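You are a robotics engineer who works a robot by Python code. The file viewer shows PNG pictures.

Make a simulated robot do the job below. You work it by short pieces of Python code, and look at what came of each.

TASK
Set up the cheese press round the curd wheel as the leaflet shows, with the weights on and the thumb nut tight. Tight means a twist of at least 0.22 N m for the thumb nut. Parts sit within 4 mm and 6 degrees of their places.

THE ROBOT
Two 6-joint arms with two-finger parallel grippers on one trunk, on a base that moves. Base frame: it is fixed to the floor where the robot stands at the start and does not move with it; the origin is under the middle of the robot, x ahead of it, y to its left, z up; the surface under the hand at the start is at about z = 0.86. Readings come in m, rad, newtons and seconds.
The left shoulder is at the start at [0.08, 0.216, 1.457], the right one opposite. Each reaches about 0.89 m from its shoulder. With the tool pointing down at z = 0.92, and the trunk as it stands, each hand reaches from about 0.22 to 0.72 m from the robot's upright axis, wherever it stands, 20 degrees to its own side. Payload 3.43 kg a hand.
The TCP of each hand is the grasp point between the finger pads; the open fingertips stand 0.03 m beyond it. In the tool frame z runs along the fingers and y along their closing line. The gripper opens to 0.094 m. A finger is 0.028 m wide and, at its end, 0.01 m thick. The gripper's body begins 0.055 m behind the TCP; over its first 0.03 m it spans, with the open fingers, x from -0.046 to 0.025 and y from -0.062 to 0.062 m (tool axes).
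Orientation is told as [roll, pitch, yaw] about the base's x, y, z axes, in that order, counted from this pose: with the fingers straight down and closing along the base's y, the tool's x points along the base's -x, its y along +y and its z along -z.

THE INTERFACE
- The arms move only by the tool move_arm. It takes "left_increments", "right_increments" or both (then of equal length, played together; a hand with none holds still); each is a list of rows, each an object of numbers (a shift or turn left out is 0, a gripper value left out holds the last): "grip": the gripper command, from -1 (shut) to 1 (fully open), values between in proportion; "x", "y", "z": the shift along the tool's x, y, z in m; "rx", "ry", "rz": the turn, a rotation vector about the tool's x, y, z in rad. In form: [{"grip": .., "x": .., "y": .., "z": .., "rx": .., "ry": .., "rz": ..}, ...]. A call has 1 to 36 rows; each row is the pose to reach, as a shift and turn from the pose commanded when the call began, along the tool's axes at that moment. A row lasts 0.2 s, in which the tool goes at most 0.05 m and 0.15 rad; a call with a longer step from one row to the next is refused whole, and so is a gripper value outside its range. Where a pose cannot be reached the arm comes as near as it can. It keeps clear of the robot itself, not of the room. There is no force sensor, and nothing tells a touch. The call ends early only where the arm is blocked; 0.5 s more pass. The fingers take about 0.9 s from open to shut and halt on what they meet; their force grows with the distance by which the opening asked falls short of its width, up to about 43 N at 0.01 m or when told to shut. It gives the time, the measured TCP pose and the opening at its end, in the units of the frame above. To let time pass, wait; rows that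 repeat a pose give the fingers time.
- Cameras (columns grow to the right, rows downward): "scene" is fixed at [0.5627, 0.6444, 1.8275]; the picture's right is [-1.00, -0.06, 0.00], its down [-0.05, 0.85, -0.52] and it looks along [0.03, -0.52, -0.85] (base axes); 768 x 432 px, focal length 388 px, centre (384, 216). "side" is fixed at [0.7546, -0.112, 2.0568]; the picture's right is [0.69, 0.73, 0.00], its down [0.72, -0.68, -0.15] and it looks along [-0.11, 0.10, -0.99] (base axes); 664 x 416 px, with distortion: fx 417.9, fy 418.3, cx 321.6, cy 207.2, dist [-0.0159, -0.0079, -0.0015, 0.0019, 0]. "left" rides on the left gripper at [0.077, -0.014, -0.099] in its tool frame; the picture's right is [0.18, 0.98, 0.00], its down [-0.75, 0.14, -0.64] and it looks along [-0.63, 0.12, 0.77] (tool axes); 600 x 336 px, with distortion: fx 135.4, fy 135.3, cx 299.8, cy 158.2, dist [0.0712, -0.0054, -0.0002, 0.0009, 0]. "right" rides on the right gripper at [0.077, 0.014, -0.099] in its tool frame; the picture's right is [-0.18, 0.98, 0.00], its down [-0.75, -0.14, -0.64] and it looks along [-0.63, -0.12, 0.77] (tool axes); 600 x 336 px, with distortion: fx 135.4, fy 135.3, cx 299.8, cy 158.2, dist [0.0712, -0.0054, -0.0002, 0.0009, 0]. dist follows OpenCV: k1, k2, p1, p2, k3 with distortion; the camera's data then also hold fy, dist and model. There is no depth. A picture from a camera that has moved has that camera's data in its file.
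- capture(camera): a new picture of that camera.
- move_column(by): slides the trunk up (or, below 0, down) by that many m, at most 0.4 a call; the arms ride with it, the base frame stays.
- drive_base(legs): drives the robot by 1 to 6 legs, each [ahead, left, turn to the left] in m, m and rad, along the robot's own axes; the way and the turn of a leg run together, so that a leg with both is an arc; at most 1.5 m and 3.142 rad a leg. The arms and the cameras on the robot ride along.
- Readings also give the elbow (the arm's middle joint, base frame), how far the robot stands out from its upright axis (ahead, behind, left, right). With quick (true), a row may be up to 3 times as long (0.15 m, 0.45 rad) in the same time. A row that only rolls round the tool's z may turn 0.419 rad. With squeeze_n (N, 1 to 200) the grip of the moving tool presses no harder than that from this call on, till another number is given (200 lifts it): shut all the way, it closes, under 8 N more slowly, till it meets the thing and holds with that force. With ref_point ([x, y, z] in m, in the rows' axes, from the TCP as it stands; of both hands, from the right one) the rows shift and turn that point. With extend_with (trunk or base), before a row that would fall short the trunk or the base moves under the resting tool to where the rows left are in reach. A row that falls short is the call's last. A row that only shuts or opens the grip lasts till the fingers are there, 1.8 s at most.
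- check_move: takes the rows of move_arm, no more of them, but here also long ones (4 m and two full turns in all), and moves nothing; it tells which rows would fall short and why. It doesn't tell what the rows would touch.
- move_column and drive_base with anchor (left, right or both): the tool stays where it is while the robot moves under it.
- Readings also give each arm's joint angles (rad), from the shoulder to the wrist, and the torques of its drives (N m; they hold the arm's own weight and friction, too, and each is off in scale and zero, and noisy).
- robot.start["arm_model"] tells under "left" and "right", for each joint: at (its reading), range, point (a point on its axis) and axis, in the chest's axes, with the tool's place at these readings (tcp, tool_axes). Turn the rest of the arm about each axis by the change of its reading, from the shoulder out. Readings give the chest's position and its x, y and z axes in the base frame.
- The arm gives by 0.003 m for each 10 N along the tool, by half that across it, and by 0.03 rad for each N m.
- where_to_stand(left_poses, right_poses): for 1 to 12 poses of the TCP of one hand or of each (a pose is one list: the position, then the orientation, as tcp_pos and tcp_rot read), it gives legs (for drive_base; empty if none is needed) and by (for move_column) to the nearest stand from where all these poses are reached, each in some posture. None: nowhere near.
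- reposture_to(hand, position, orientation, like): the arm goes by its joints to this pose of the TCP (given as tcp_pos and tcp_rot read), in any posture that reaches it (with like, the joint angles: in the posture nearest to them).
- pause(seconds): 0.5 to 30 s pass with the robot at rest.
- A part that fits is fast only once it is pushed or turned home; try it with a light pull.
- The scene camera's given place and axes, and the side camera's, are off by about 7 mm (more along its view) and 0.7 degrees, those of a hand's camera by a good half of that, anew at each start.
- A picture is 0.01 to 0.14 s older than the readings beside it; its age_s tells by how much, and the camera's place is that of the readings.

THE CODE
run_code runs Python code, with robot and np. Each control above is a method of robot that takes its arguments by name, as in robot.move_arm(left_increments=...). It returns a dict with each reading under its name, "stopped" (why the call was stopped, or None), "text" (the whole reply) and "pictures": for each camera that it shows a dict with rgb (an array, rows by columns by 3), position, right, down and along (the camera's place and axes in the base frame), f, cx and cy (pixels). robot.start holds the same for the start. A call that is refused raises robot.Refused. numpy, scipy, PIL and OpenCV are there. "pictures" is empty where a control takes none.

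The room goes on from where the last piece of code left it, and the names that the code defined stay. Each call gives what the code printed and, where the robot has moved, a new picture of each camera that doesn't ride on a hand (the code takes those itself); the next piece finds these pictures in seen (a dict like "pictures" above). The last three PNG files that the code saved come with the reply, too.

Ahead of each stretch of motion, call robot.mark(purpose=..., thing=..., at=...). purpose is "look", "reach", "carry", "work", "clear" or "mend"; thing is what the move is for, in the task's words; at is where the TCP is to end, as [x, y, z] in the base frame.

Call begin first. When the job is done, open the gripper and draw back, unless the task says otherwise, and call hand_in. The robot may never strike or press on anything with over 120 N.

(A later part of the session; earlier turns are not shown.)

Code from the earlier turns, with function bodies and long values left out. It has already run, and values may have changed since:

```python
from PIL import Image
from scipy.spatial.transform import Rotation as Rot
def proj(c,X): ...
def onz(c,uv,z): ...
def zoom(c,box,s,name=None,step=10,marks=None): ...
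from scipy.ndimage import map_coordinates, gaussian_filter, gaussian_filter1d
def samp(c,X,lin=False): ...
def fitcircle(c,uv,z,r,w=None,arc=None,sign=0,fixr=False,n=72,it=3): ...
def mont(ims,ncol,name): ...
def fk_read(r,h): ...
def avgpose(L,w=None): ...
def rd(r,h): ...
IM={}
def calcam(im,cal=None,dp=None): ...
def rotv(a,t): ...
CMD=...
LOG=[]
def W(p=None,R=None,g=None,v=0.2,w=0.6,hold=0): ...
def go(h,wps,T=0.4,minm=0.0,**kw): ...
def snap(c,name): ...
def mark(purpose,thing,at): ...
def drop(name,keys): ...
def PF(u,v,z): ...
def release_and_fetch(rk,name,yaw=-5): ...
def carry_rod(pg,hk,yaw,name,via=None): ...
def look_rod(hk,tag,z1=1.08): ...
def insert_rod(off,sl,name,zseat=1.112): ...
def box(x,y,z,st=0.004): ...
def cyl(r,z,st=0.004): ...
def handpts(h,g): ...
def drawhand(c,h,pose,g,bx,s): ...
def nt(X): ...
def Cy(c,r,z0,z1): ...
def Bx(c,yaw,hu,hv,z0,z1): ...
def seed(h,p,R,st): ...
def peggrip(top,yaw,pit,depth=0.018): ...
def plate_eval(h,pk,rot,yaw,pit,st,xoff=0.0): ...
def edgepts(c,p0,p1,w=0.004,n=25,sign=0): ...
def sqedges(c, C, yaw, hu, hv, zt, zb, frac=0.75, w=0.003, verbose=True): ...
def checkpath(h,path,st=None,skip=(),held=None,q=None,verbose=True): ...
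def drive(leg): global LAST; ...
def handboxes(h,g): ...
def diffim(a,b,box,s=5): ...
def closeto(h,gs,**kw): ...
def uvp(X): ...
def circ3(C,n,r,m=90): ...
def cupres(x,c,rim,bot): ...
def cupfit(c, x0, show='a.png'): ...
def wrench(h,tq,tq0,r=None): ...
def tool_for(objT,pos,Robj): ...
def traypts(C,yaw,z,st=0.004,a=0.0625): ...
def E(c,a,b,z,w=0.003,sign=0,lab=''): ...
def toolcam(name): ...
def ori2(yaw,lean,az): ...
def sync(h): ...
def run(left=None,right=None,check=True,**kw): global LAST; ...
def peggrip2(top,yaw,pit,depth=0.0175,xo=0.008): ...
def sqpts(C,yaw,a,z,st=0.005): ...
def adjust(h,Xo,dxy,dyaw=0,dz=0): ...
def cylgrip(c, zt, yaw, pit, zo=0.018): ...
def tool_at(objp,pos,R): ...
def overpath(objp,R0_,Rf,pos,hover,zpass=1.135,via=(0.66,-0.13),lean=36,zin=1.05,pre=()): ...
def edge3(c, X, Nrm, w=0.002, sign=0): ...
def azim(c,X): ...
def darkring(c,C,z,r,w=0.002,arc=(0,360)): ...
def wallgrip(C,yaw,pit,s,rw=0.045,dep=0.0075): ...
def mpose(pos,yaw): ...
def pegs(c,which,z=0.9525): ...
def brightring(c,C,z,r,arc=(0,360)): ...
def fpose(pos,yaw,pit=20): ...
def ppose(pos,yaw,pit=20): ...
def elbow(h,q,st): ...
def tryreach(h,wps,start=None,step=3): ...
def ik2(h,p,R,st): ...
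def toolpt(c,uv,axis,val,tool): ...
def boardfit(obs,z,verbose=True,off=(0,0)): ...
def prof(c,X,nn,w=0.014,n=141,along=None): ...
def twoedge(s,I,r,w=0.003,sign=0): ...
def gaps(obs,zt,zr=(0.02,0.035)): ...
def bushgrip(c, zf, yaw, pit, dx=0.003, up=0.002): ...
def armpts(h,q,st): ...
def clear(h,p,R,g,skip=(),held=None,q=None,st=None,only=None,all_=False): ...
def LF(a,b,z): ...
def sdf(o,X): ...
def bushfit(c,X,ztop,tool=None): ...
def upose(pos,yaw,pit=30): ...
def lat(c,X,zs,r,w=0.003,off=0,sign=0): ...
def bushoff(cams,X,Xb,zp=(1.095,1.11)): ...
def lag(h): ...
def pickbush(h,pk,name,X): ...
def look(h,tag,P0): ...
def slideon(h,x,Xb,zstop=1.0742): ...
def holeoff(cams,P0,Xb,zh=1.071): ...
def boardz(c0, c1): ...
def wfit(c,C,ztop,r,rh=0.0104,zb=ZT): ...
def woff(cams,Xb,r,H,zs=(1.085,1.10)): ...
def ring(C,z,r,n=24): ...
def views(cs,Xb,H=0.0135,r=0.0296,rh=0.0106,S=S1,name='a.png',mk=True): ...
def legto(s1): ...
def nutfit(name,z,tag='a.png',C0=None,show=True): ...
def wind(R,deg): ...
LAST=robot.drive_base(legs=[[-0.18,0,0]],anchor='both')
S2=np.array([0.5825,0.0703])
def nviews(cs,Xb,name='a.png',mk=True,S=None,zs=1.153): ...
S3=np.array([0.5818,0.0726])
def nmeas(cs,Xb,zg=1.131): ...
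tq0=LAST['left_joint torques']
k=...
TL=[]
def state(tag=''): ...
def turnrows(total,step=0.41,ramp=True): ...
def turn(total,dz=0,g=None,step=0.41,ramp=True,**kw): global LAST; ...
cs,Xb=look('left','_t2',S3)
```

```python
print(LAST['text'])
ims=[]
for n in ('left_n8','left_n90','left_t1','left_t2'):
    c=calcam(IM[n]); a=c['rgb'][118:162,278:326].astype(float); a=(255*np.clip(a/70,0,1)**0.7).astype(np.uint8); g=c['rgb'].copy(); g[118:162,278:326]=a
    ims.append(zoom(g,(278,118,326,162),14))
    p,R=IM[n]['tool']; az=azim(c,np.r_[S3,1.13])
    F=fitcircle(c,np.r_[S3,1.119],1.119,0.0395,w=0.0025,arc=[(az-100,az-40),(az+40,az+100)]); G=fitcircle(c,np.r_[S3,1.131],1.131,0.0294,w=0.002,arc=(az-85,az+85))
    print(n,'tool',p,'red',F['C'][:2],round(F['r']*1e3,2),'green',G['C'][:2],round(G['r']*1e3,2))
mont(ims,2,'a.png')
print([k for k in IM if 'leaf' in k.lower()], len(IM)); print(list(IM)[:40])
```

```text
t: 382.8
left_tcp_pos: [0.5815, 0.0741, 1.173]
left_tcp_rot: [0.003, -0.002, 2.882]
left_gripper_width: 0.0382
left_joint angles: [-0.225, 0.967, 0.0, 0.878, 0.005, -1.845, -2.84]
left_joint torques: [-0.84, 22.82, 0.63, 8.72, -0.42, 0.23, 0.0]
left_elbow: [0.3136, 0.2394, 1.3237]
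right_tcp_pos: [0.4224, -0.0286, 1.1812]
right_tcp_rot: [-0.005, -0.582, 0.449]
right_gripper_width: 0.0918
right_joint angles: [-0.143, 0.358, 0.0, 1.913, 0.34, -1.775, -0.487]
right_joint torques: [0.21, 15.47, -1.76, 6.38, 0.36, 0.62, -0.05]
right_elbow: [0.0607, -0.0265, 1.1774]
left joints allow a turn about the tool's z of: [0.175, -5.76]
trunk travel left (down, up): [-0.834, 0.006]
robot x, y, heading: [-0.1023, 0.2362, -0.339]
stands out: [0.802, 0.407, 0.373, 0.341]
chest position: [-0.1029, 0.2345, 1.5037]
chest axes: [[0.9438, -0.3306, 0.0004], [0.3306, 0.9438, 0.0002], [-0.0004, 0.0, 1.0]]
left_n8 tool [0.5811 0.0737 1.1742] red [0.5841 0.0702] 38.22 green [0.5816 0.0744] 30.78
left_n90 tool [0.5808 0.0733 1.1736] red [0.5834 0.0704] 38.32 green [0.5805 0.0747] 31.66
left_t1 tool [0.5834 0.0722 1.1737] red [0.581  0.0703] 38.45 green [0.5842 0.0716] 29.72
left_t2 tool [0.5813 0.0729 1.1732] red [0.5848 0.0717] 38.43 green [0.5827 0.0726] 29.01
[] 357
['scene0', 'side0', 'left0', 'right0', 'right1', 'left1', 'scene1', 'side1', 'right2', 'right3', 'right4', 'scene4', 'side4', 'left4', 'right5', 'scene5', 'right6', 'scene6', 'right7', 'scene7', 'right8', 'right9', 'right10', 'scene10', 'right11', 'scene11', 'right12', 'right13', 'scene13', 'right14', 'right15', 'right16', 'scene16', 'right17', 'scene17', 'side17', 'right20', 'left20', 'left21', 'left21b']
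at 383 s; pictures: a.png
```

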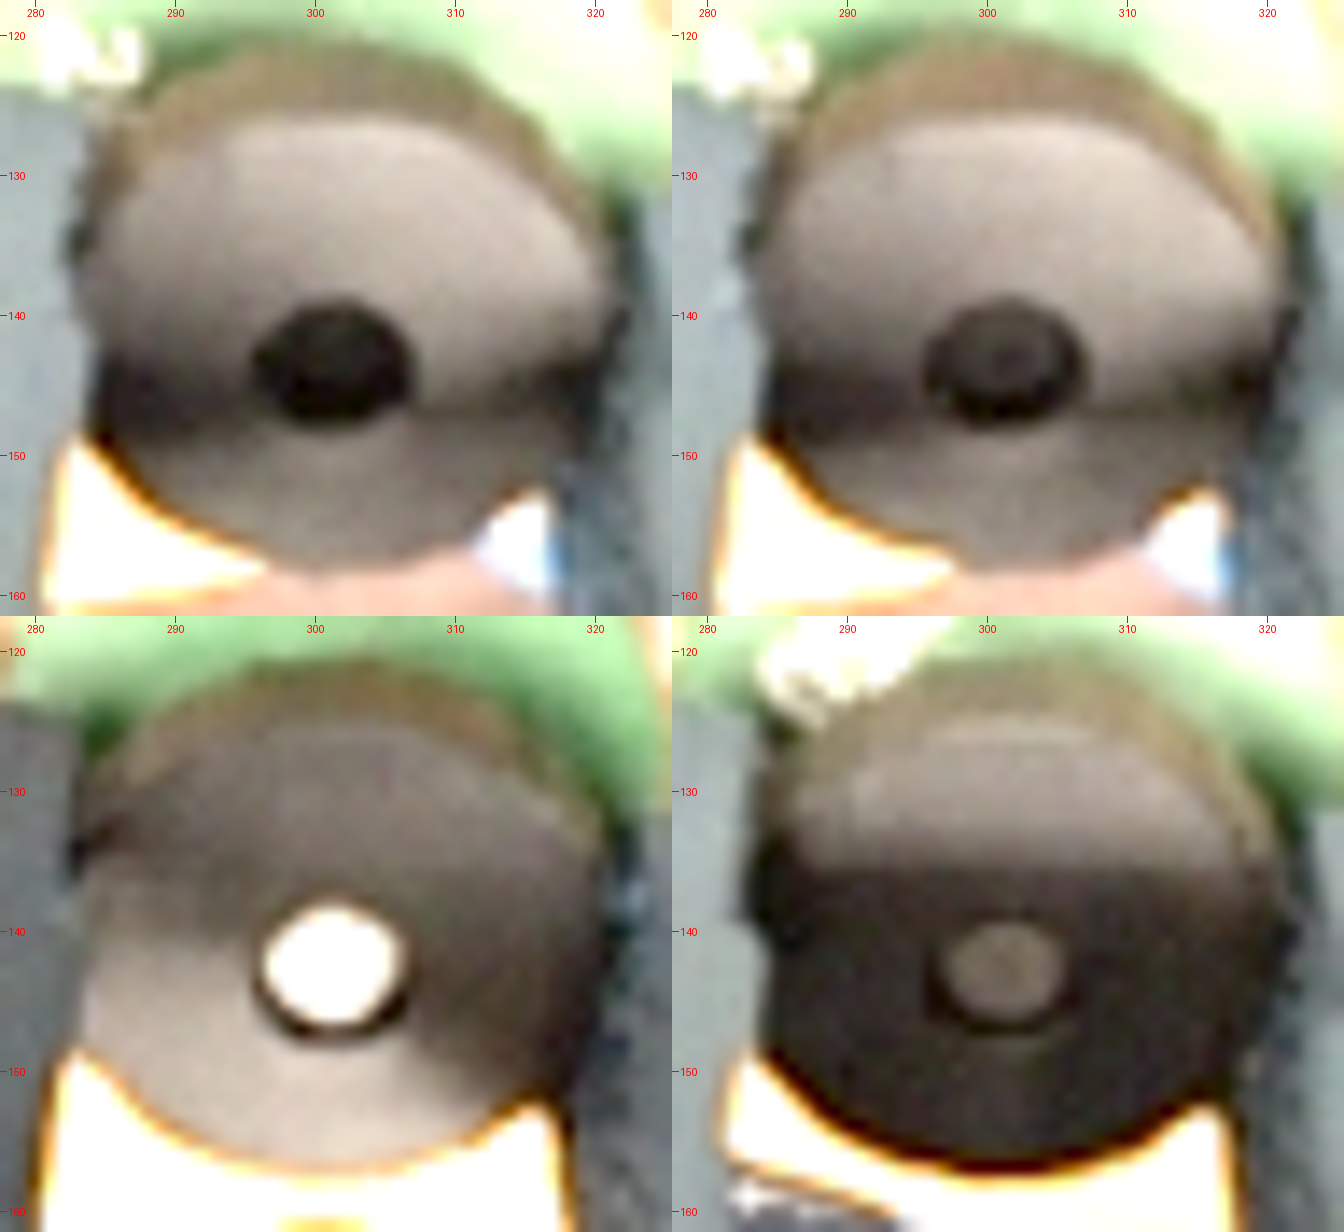

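```python
for h,cmd,r in LOG[-5:]:
    print(r['t'],np.round(cmd[0],4),r['left_tcp_pos'],r['left_joint angles'],r['left_joint torques'],r['chest position'],np.round(fk_read(r,'left')[0],4))
print(np.round(fk_read(LAST,'left')[0],4))
# best views of the leaflet's panel 15
c=calcam(IM['scene_t2']); a=zoom(c,(225,240,305,330),10)
best=[]
Xp=onz(c,(276,262),0.90)
for k,im in IM.items():
    if im['cam'] in ('left','right'):
        cc=calcam(im); uv=proj(cc,Xp); d=np.linalg.norm(np.array(cc['position'])-Xp)
        if np.all(np.isfinite(uv)) and 20<uv[0]<580 and 15<uv[1]<175: best.append((round(d,3),k,np.round(uv)))
best.sort(key=lambda x:x[0]); print(best[:12])
ims=[a]
for d,k,uv in best[:5]:
    cc=calcam(IM[k]); ims.append(zoom(cc,(uv[0]-40,uv[1]-35,uv[0]+40,uv[1]+35),7,step=0).rotate(180))
ims[0]=zoom(c,(240,235,310,300),8,step=0).rotate(-45,resample=Image.BICUBIC)
mont(ims,3,'a.png')
```

```text
375.0 [0.5828 0.0701 1.1983] [0.583, 0.0711, 1.196] [-0.229, 0.995, 0.0, 0.899, -0.002, -1.895, 2.806] [-1.91, 25.38, 0.68, 9.46, 0.01, 0.07, -0.02] [-0.1017, 0.2344, 1.5019] [0.5825 0.0703 1.1965]
376.0 [0.5814 0.072  1.1888] [0.5824, 0.073, 1.188] [-0.227, 0.983, 0.0, 0.895, -0.002, -1.88, 2.805] [-1.25, 25.14, 1.21, 9.65, 0.08, 0.21, 0.01] [-0.1018, 0.2344, 1.5019] [0.5821 0.072  1.1876]
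377.2 [0.5811 0.0725 1.1808] [0.5827, 0.0729, 1.18] [-0.225, 0.976, 0.0, 0.885, -0.002, -1.862, 2.805] [-1.15, 25.39, 0.81, 8.78, -0.08, 0.53, 0.03] [-0.102, 0.2343, 1.5019] [0.5826 0.0729 1.1802]
377.9 [0.5811 0.0725 1.1758] [0.5805, 0.0731, 1.1736] [-0.225, 0.965, 0.0, 0.892, 0.0, -1.859, 2.805] [-1.32, 25.22, 0.9, 9.32, -0.12, 0.23, 0.04] [-0.1018, 0.2343, 1.5019] [0.581  0.0737 1.1753]
378.8 [0.5813 0.0723 1.1713] [0.5801, 0.0731, 1.1733] [-0.225, 0.965, 0.0, 0.883, 0.0, -1.848, 2.805] [-0.89, 20.0, 1.43, 6.18, -0.19, 0.37, 0.13] [-0.1035, 0.2345, 1.5032] [0.5803 0.0733 1.1743]
[0.5807 0.0724 1.1744]
[(np.float64(0.366), 'right109a', array([268., 165.])), (np.float64(0.366), 'right109', array([268., 164.])), (np.float64(0.367), 'right108', array([269., 157.])), (np.float64(0.414), 'right40', array([481., 153.])), (np.float64(0.414), 'right41', array([480., 153.])), (np.float64(0.415), 'right39', array([475., 142.])), (np.float64(0.426), 'right102', array([407., 171.])), (np.float64(0.426), 'right106', array([243., 118.])), (np.float64(0.426), 'right107', array([273., 130.])), (np.float64(0.429), 'right105', array([243., 116.])), (np.float64(0.435), 'right7', array([307., 128.])), (np.float64(0.435), 'right8', array([307., 128.]))]
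at 383 s; pictures: a.png
```

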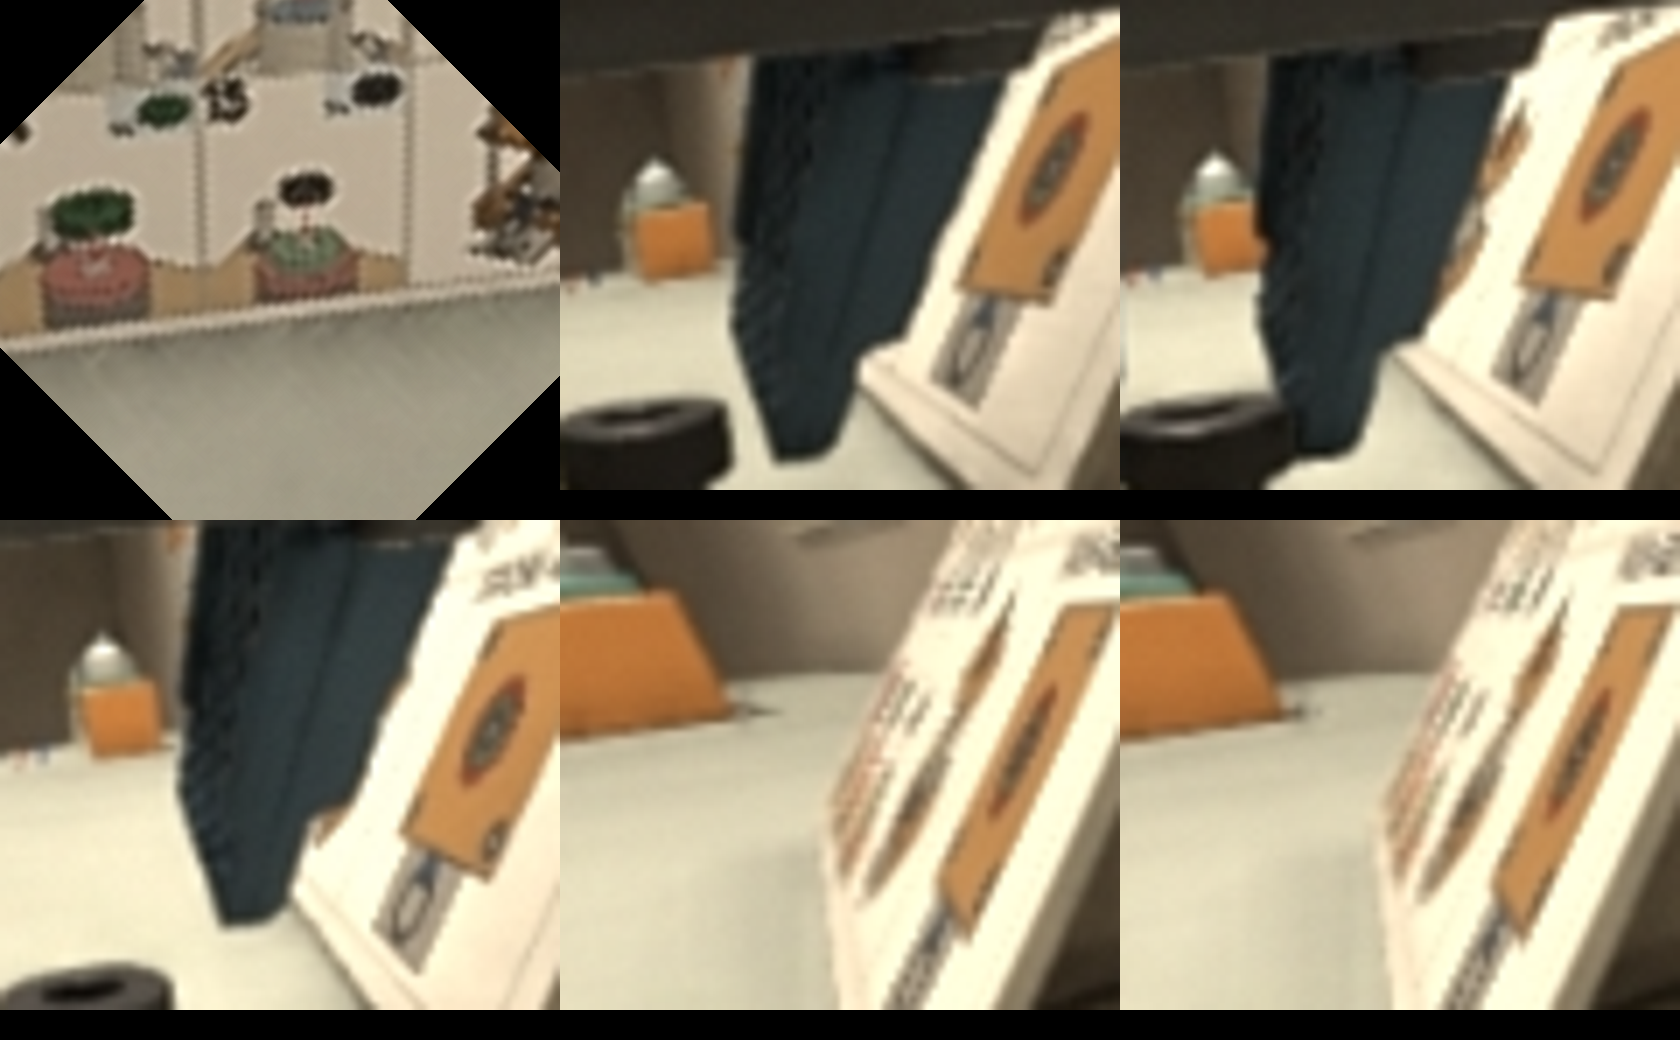

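```python
def seq(items,**kw):
    # items: (rz, dz, g) cumulative from the present command
    global LAST
    p,R,g0=CMD['left']; rw=[]
    for rz,dz,g in items:
        r=dict(grip=float(g/0.047-1))
        if rz: r['rz']=float(rz)
        if dz: r['z']=float(dz)
        rw.append(r)
    ck=robot.check_move(left_increments=rw)['text']
    if 'every row is in reach' not in ck or len(ck)>60: print(ck); raise RuntimeError('check')
    LAST=robot.move_arm(left_increments=rw,**kw); rz,dz,g=items[-1]; CMD['left']=[p+R@np.array([0,0,dz]),R@rotv([0,0,1.],rz),g]
    if LAST['stopped']: print(LAST['text']); raise RuntimeError('stopped')
GO=0.052
seq([(0,-0.002,GO)]+[(0,-0.002,GO)]*2+[(-5.7*s,-0.002,GO) for s in turnrows(5.7)])
state('open1'); print(LAST['left_joint torques'])
cs={n:snap(n,n+'_t3') for n in ('left','right','scene')}
Xn=np.r_[S3,1.140]; nviews(cs,Xn,mk=False); nutfit('left_t3',1.152,C0=np.r_[S3,1.152],show=False)
```

```text
open1 tcp [0.5808 0.073  1.1728] q7 2.857 tq7 -0.04 yaw lag mrad 0.7 z lag -0.5 F [-10.5   6.1   2.6] w 0.0524
[-1.04, 25.07, 1.09, 8.26, -0.03, 0.25, -0.04]
in tool: hole [-0.0007  0.0003  0.0204] 6.0 far [-0.0006  0.0003  0.0204] foot [ 0.0001 -0.0034  0.0324]
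at 387 s; pictures: scene, side, a.png
```

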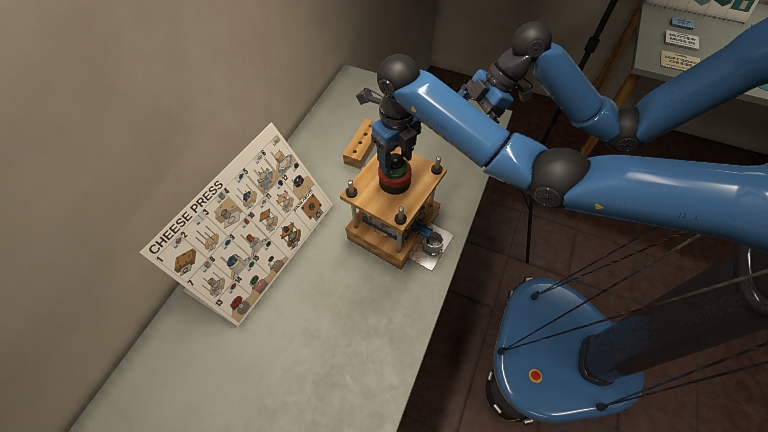

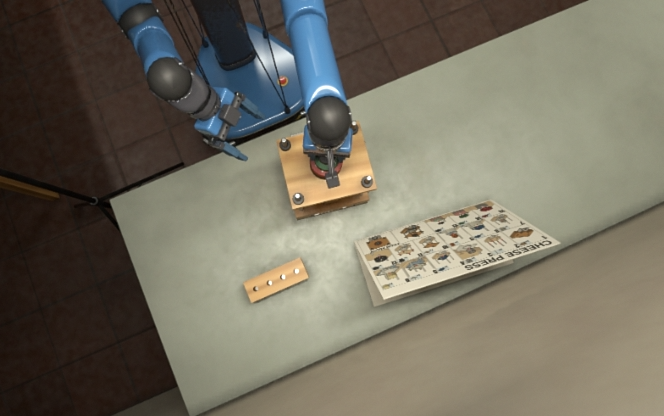

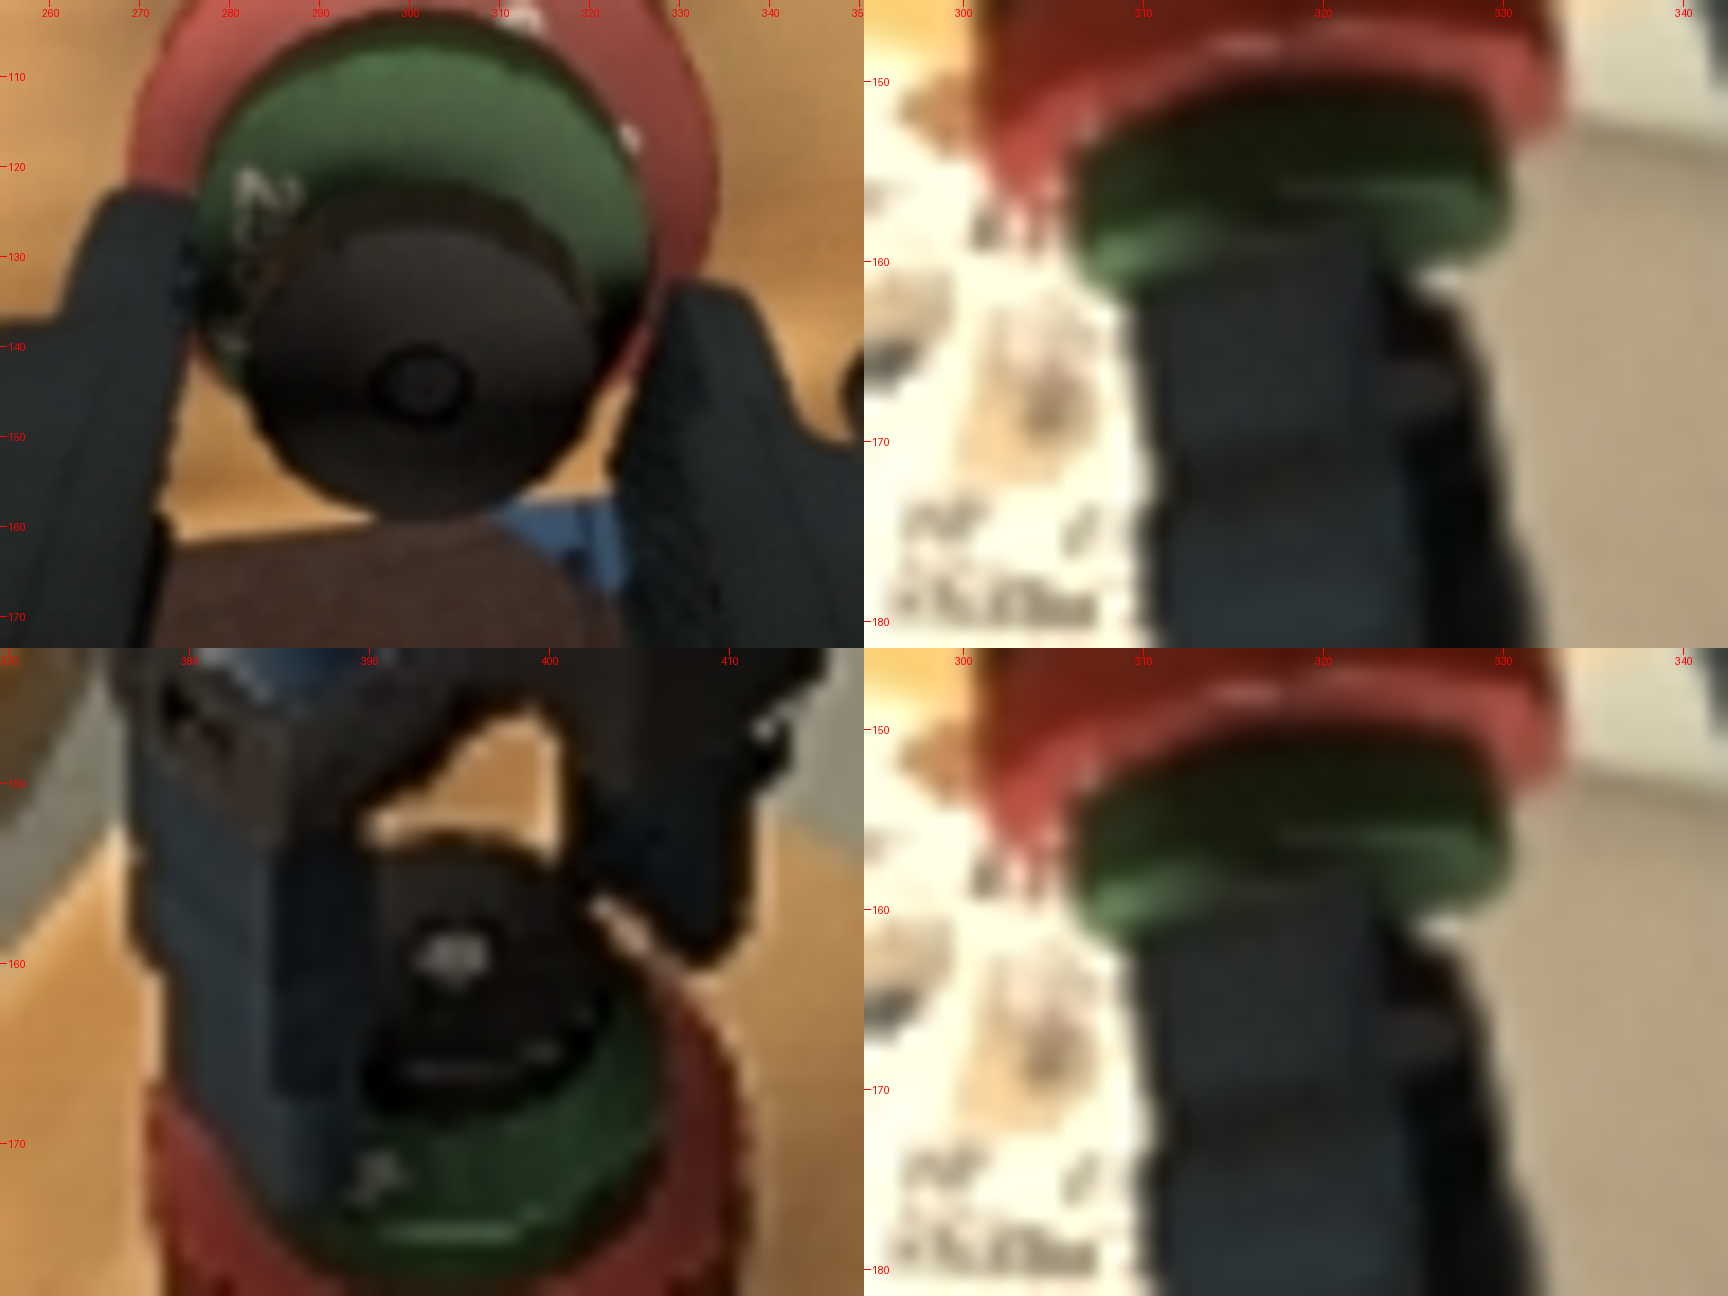

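```python
GC=0.029; SQ=14; NS=1
def close_turn(a):
    seq([(0,0,GC)]+[(a*s,0,GC) for s in turnrows(a)],squeeze_n=SQ)
def open_back(a,dz):
    seq([(0,dz,GO)]*2+[(-a*s,dz,GO) for s in turnrows(a)])
def stroke(k,a=5.7,dz=0.0011):
    close_turn(a); state('turned%d'%k)
    if abs(TL[-1][4])>0.16 or TL[-1][5]>0.008: return False
    open_back(a,dz); state('open%d'%k)
    cs={n:snap(n,n+'_s%d'%k) for n in ('left','right','scene')}
    return cs
cs=stroke(2)
def cmp(names,out='a.png'):
    ims=[]
    for t in names:
        c=calcam(IM['left_'+t]); g=(255*np.clip(c['rgb']/160,0,1)**0.6).astype(np.uint8); ims.append(zoom(g,(271,100,331,165),7))
    for t in names:
        c=calcam(IM['scene_'+t]); g=(255*np.clip(c['rgb']/200,0,1)**0.6).astype(np.uint8); ims.append(zoom(g,(380,148,410,180),14))
    for t in names:
        c=calcam(IM['right_'+t]); g=(255*np.clip(c['rgb']/255,0,1)**0.6).astype(np.uint8); ims.append(zoom(g,(304,146,334,178),14))
    mont(ims,len(names),out)
if cs: cmp(['n90','t3','s2'])
```

```text
turned2 tcp [0.5815 0.073  1.1696] q7 -2.841 tq7 0.05 yaw lag mrad 0.2 z lag -3.7 F [-2.   1.7 -9.7] w 0.0388
open2 tcp [0.581  0.0724 1.1725] q7 2.854 tq7 0.01 yaw lag mrad -4.4 z lag 0.3 F [-3.5  1.6  1.1] w 0.0521
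at 397 s; pictures: scene, side, a.png
```

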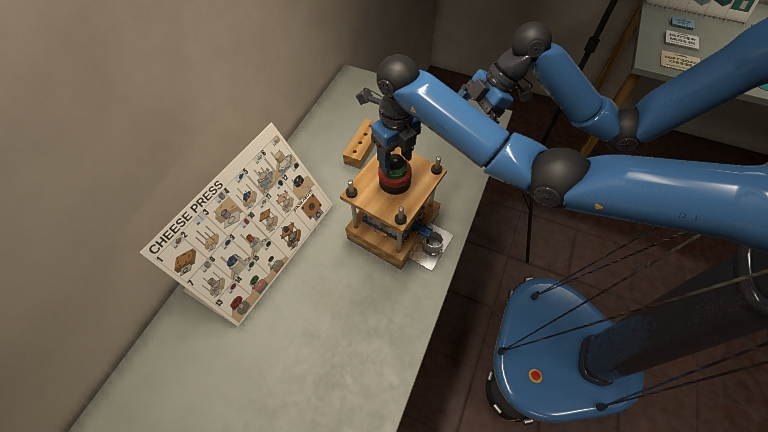

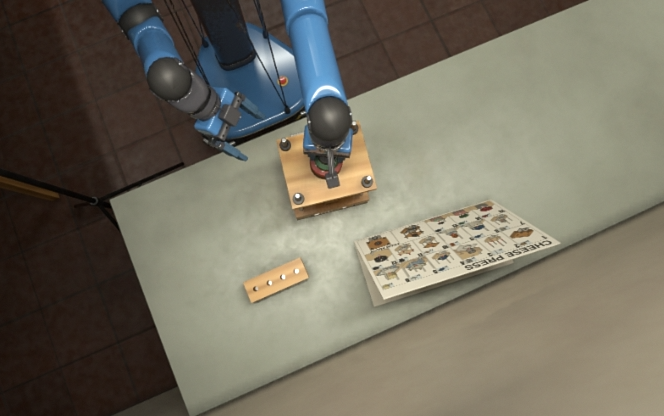

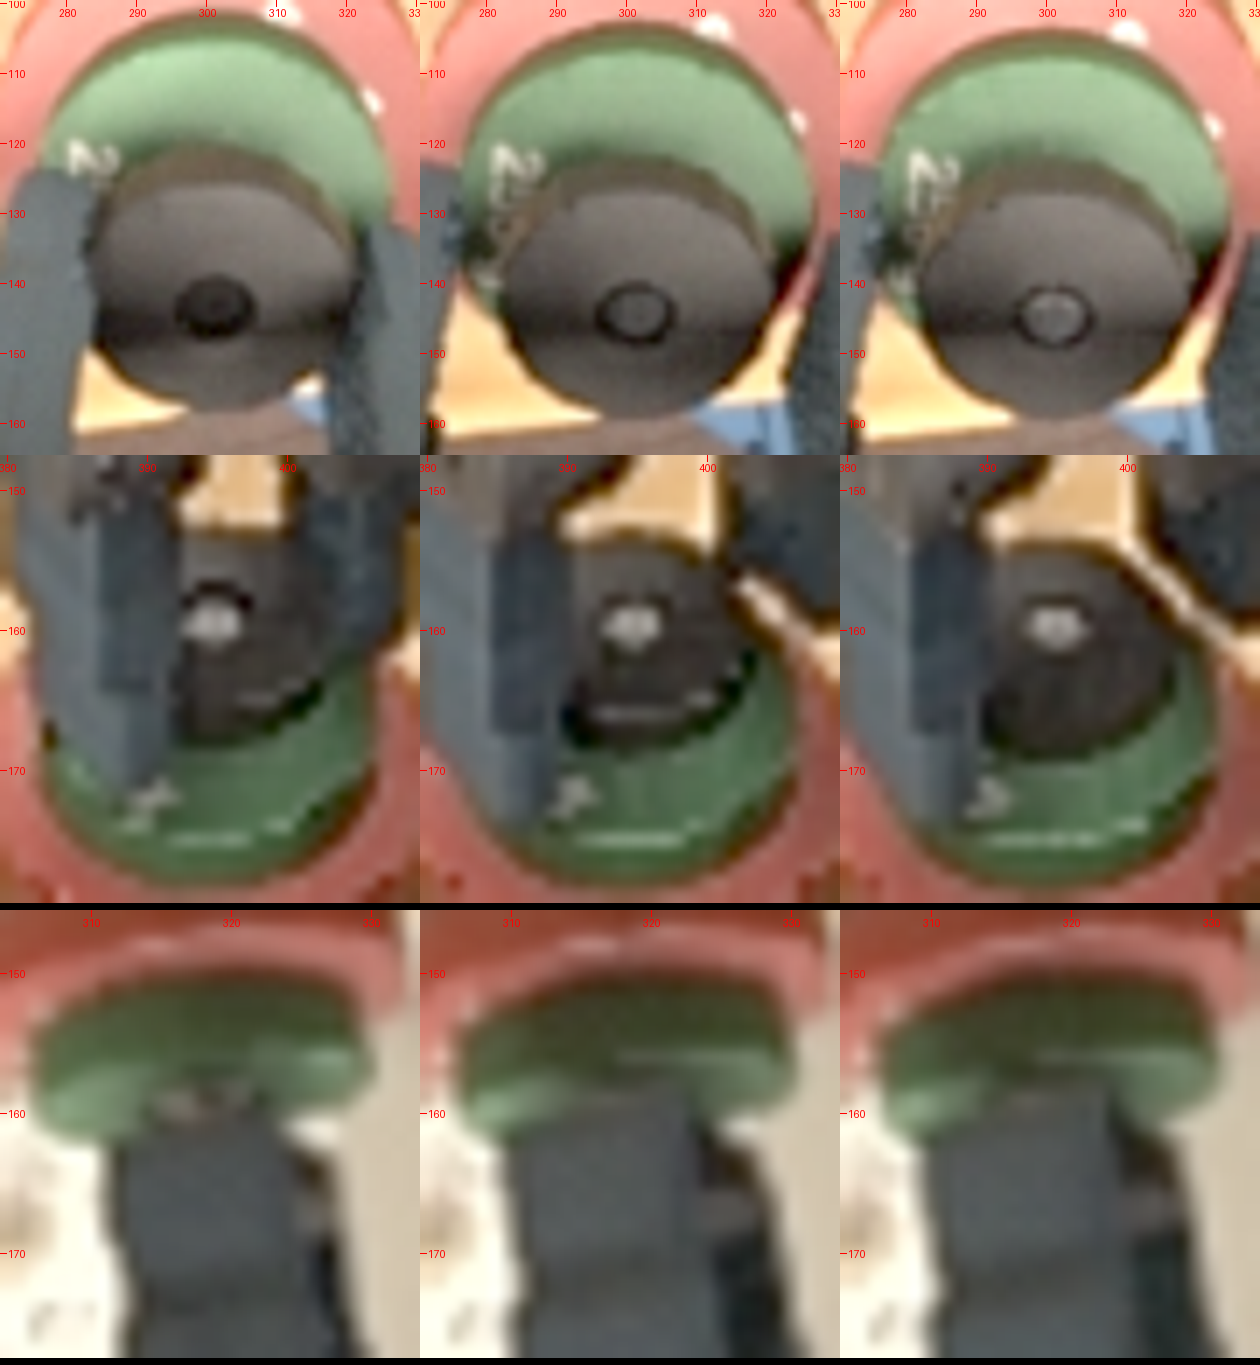

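```python
def nutz(t):
    c=calcam(IM['scene_'+t]); az=azim(c,np.r_[S2,1.14]); out=[]
    G=fitcircle(c,np.r_[S2,1.119],1.119,0.0294,w=0.002,arc=(az-50,az+50),fixr=True)
    for z,arc in ((1.140,(az-10,az+50)),(1.152,(az+160,az+195))):
        th_=np.radians(np.linspace(*arc,12)); dz=np.linspace(-0.012,0.008,81)
        X=np.stack([np.c_[S2[0]+0.0198*np.cos(th_),S2[1]+0.0198*np.sin(th_),np.full(12,z+d)] for d in dz]); I=samp(c,X).mean(1).sum(1); g=abs(gaussian_filter1d(I,3,order=1)); out.append(round(z+dz[g.argmax()],4))
    c=calcam(IM['left_'+t]); p,R=IM['left_'+t]['tool']; az=azim(c,np.r_[S3,1.14])
    Fa=fitcircle(c,np.r_[S3,1.151],1.151,0.02,w=0.002,arc=[(az+110,az+165)],fixr=True); Fh=fitcircle(c,np.r_[S3,1.151],1.151,0.0058,w=0.002,sign=1)
    Gf=fitcircle(c,np.r_[S3,1.119],1.119,0.0294,w=0.002,arc=(az-50,az+50),fixr=True,sign=1); f=np.array([np.cos(np.radians(az)),np.sin(np.radians(az))]); dist=np.linalg.norm(c['position'][:2]-S3); k=(c['position'][2]-1.151)/dist
    print(t,'scene bottom/top',out,'green y',round(G['C'][1],4),'left: top z by hole',round(1.151-k*((Fh['C'][:2]-Gf['C'][:2])@f),4),'by far edge',round(1.151-k*((Fa['C'][:2]-Gf['C'][:2])@f),4))
for t in ('n8','n90','t3','s2'): nutz(t)
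```

```text
n8 scene bottom/top [np.float64(1.1445), np.float64(1.1555)] green y 0.0698 left: top z by hole 1.1565 by far edge 1.156
n90 scene bottom/top [np.float64(1.144), np.float64(1.1535)] green y 0.07 left: top z by hole 1.1552 by far edge 1.1548
t3 scene bottom/top [np.float64(1.1425), np.float64(1.1525)] green y 0.0704 left: top z by hole 1.1538 by far edge 1.1534
s2 scene bottom/top [np.float64(1.1402), np.float64(1.15)] green y 0.0708 left: top z by hole 1.1528 by far edge 1.1521
at 397 s; pictures: none, as the robot has not moved
```

```python
def close_turn(a,pre=0.0018):
    seq([(0,0,GC),(0.14,pre,GC)]+[(0.14+(a-0.14)*s,pre,GC) for s in np.cumsum(np.r_[np.ones(13),0.6])/13.6],squeeze_n=SQ)
def stroke(k,a=5.7,dz=-0.0005):
    close_turn(a); state('turned%d'%k)
    if abs(TL[-1][4])>0.16 or TL[-1][5]>0.008: return False
    open_back(a,dz); state('open%d'%k)
    cs={n:snap(n,n+'_s%d'%k) for n in ('left','right','scene')}; nutz('s%d'%k)
    return cs
done=['s2']
for k in (3,4):
    cs=stroke(k)
    if not cs: break
    done.append('s%d'%k)
cmp(done)
```

```text
turned3 tcp [0.5811 0.0733 1.17  ] q7 -2.845 tq7 -0.02 yaw lag mrad -2.9 z lag -0.4 F [-5.3  1.3  4.4] w 0.0381
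open3 tcp [0.581  0.0736 1.1702] q7 2.862 tq7 0.02 yaw lag mrad 6.0 z lag -0.7 F [-7.6  5.5  1.2] w 0.0522
s3 scene bottom/top [np.float64(1.1395), np.float64(1.1495)] green y 0.071 left: top z by hole 1.1522 by far edge 1.1499
turned4 tcp [0.581  0.0731 1.1682] q7 -2.845 tq7 0.02 yaw lag mrad -0.8 z lag -0.9 F [-3.   0.8  2.1] w 0.0388
open4 tcp [0.5819 0.0726 1.1688] q7 2.857 tq7 -0.03 yaw lag mrad 0.2 z lag -0.8 F [-3.8  1.7  0.4] w 0.0517
s4 scene bottom/top [np.float64(1.137), np.float64(1.1468)] green y 0.0711 left: top z by hole 1.1525 by far edge 1.1486
at 415 s; pictures: scene, side, a.png
```

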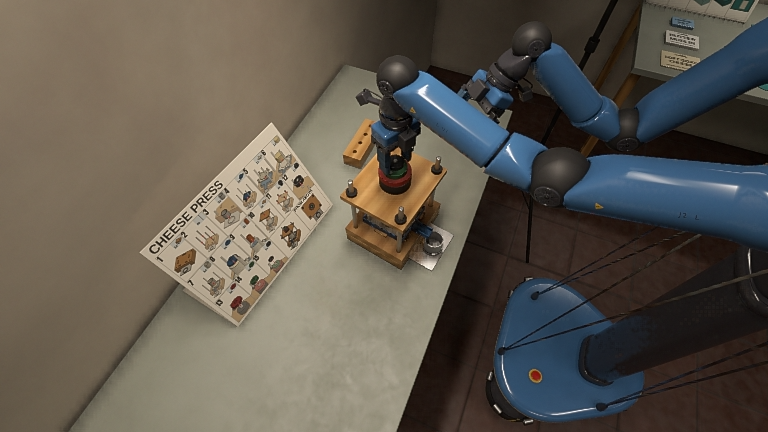

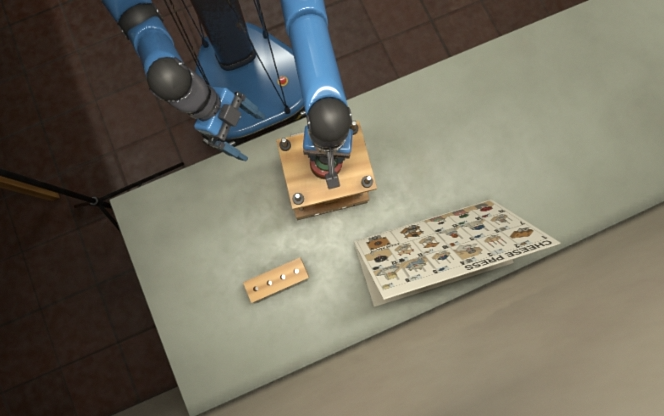

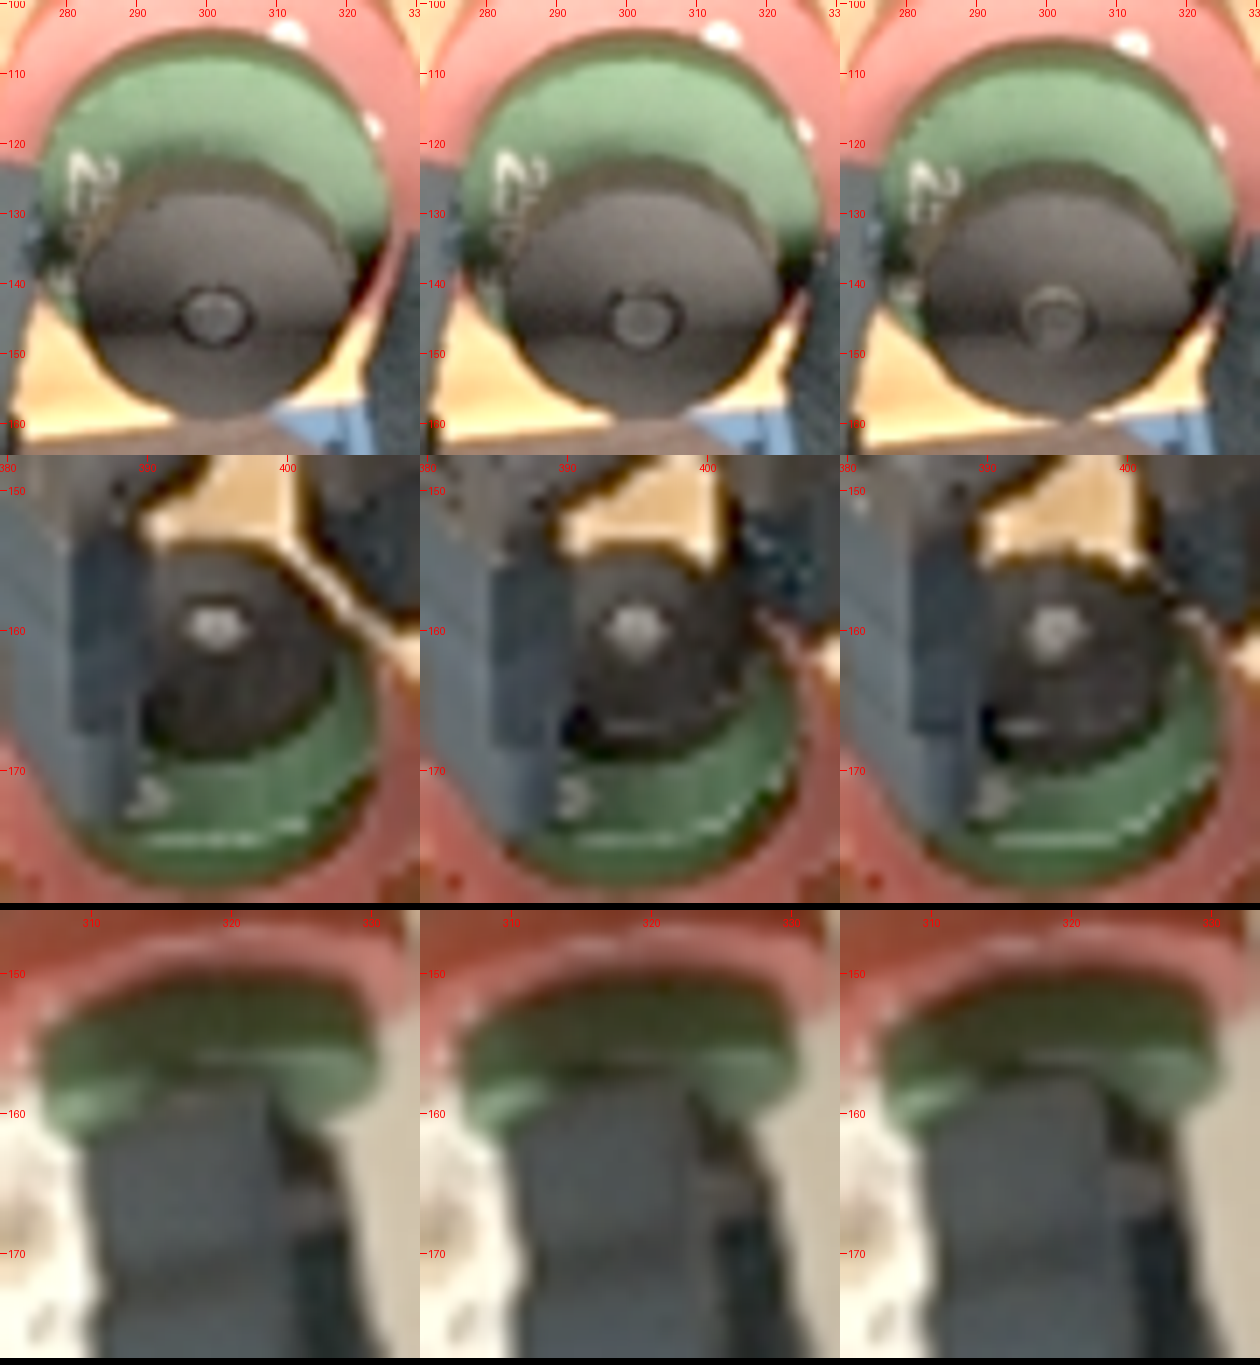

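```python
SQ=9
cs=stroke(5,dz=-0.0009)
if cs: cmp(['s3','s4','s5'])
```

```text
turned5 tcp [0.5809 0.0733 1.1662] q7 -2.838 tq7 -0.02 yaw lag mrad 4.4 z lag -1.6 F [ 0.1 -0.5  0.2] w 0.0396
open5 tcp [0.5817 0.0722 1.1675] q7 2.859 tq7 -0.02 yaw lag mrad 0.2 z lag -1.2 F [-9.3  5.4  2.1] w 0.0524
s5 scene bottom/top [np.float64(1.137), np.float64(1.1462)] green y 0.0708 left: top z by hole 1.154 by far edge 1.148
at 424 s; pictures: scene, side, a.png
```

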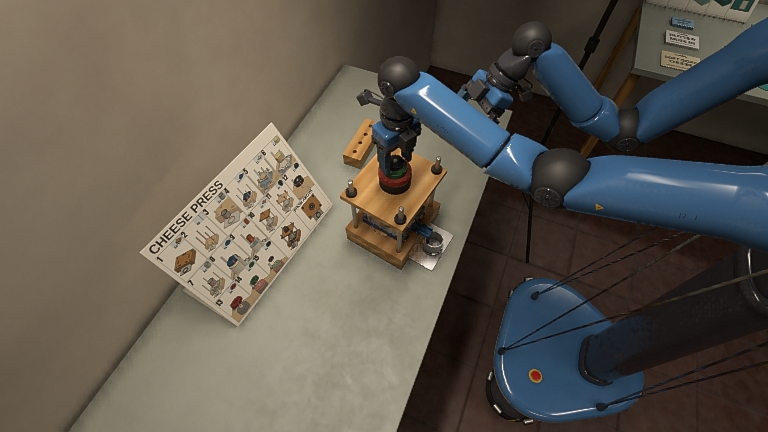

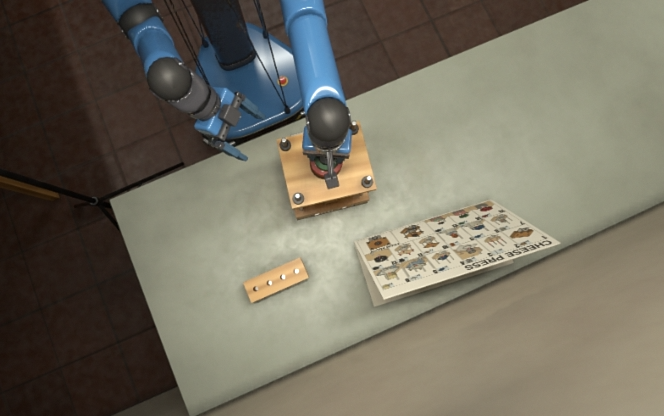

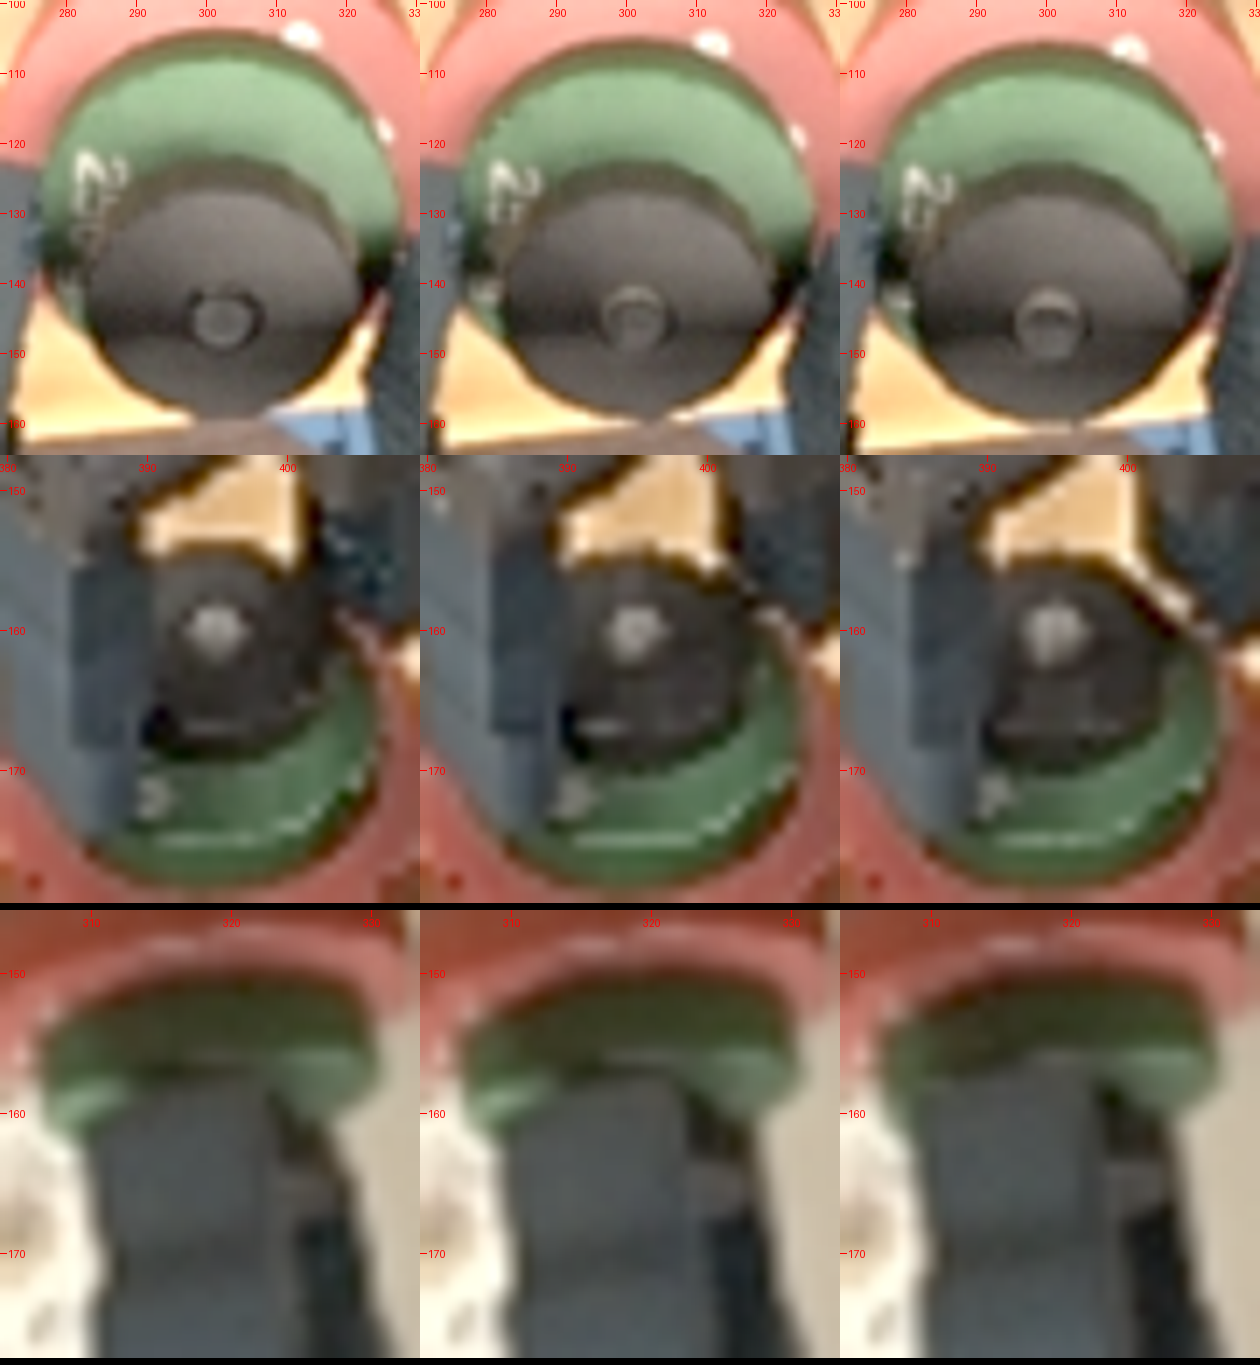

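```python
def stroke(k,a=5.7,dz=-0.0012,pre=0.0014):
    close_turn(a,pre); state('turned%d'%k)
    if abs(TL[-1][4])>0.13 or TL[-1][5]>0.008: return False
    open_back(a,dz); state('open%d'%k)
    cs={n:snap(n,n+'_s%d'%k) for n in ('left','right','scene')}; nutz('s%d'%k)
    return cs
cs=stroke(6)
if cs: cmp(['s4','s5','s6'])
else: print(LAST['text'])
```

```text
turned6 tcp [0.5809 0.073  1.1658] q7 -2.838 tq7 -0.17 yaw lag mrad 4.0 z lag -1.5 F [ 1.4 -1.2  1. ] w 0.0397
t: 429.3
left_tcp_pos: [0.5814, 0.0735, 1.1658]
left_tcp_rot: [0.004, 0.003, 2.881]
left_gripper_width: 0.0397
left_joint angles: [-0.225, 0.955, 0.0, 0.881, 0.002, -1.833, -2.838]
left_joint torques: [-1.28, 23.59, 1.33, 8.74, -0.23, -0.48, -0.17]
left_elbow: [0.3117, 0.2452, 1.3233]
right_tcp_pos: [0.4229, -0.0292, 1.1804]
right_tcp_rot: [-0.003, -0.58, 0.449]
right_gripper_width: 0.0918
right_joint angles: [-0.143, 0.358, 0.0, 1.913, 0.34, -1.775, -0.487]
right_joint torques: [-0.16, 15.68, -1.44, 6.6, 0.29, 0.61, -0.08]
right_elbow: [0.0609, -0.0255, 1.1751]
left joints allow a turn about the tool's z of: [0.175, -5.76]
trunk travel left (down, up): [-0.834, 0.006]
robot x, y, heading: [-0.1023, 0.2361, -0.339]
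stands out: [0.801, 0.407, 0.373, 0.341]
chest position: [-0.1024, 0.2337, 1.5022]
chest axes: [[0.9437, -0.3309, -0.0002], [0.3309, 0.9437, 0.0003], [0.0001, -0.0004, 1.0]]
at 429 s; pictures: scene, side
```

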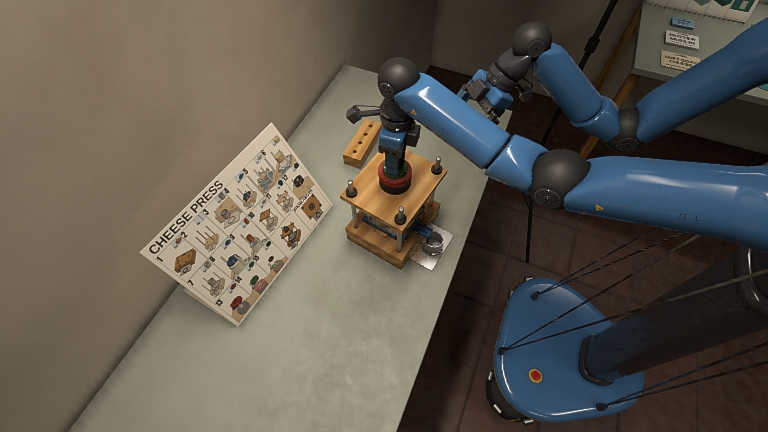

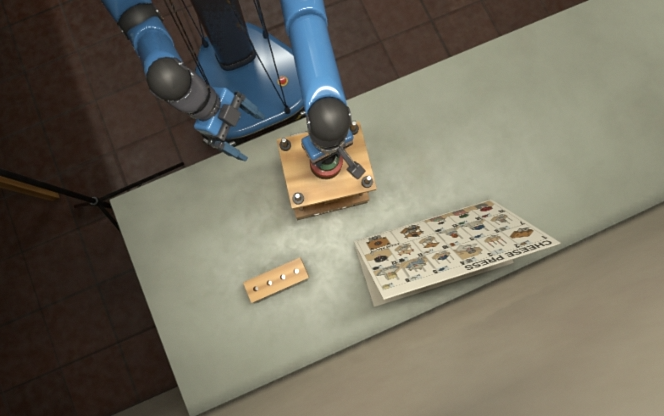

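```python
r=robot.capture(camera='left'); print([k for k in r if k not in('pictures','text')])
def tqs(n=6):
    out=[]
    for i in range(n):
        r=robot.capture(camera='left')
        if 'left_joint torques' not in r: return None
        out.append(r['left_joint torques'])
    return np.array(out)
T=tqs()
if T is None:
    T=np.array([robot.pause(seconds=0.5)['left_joint torques'] for i in range(2)])
print(T)
print([(t[0],t[4],round(t[5]*1e3,1)) for t in TL])
cs={n:snap(n,n+'_e6') for n in ('left','right','scene')}; nviews(cs,Xn,mk=False)
```

```text
['stopped', 'taken']
[[-0.83 23.59  0.86  8.73 -0.25 -0.27 -0.06]
 [-0.28 23.75  0.85  8.21 -0.31 -0.33 -0.17]]
[('start', 0.13, np.float64(-3.1)), ('a', -0.11, np.float64(2.4)), ('b', 0.0, np.float64(3.3)), ('open1', -0.04, np.float64(0.7)), ('turned2', 0.05, np.float64(0.2)), ('open2', 0.01, np.float64(-4.4)), ('turned3', -0.02, np.float64(-2.9)), ('open3', 0.02, np.float64(6.0)), ('turned4', 0.02, np.float64(-0.8)), ('open4', -0.03, np.float64(0.2)), ('turned5', -0.02, np.float64(4.4)), ('open5', -0.02, np.float64(0.2)), ('turned6', -0.17, np.float64(4.0))]
at 430 s; pictures: scene, side, a.png
```

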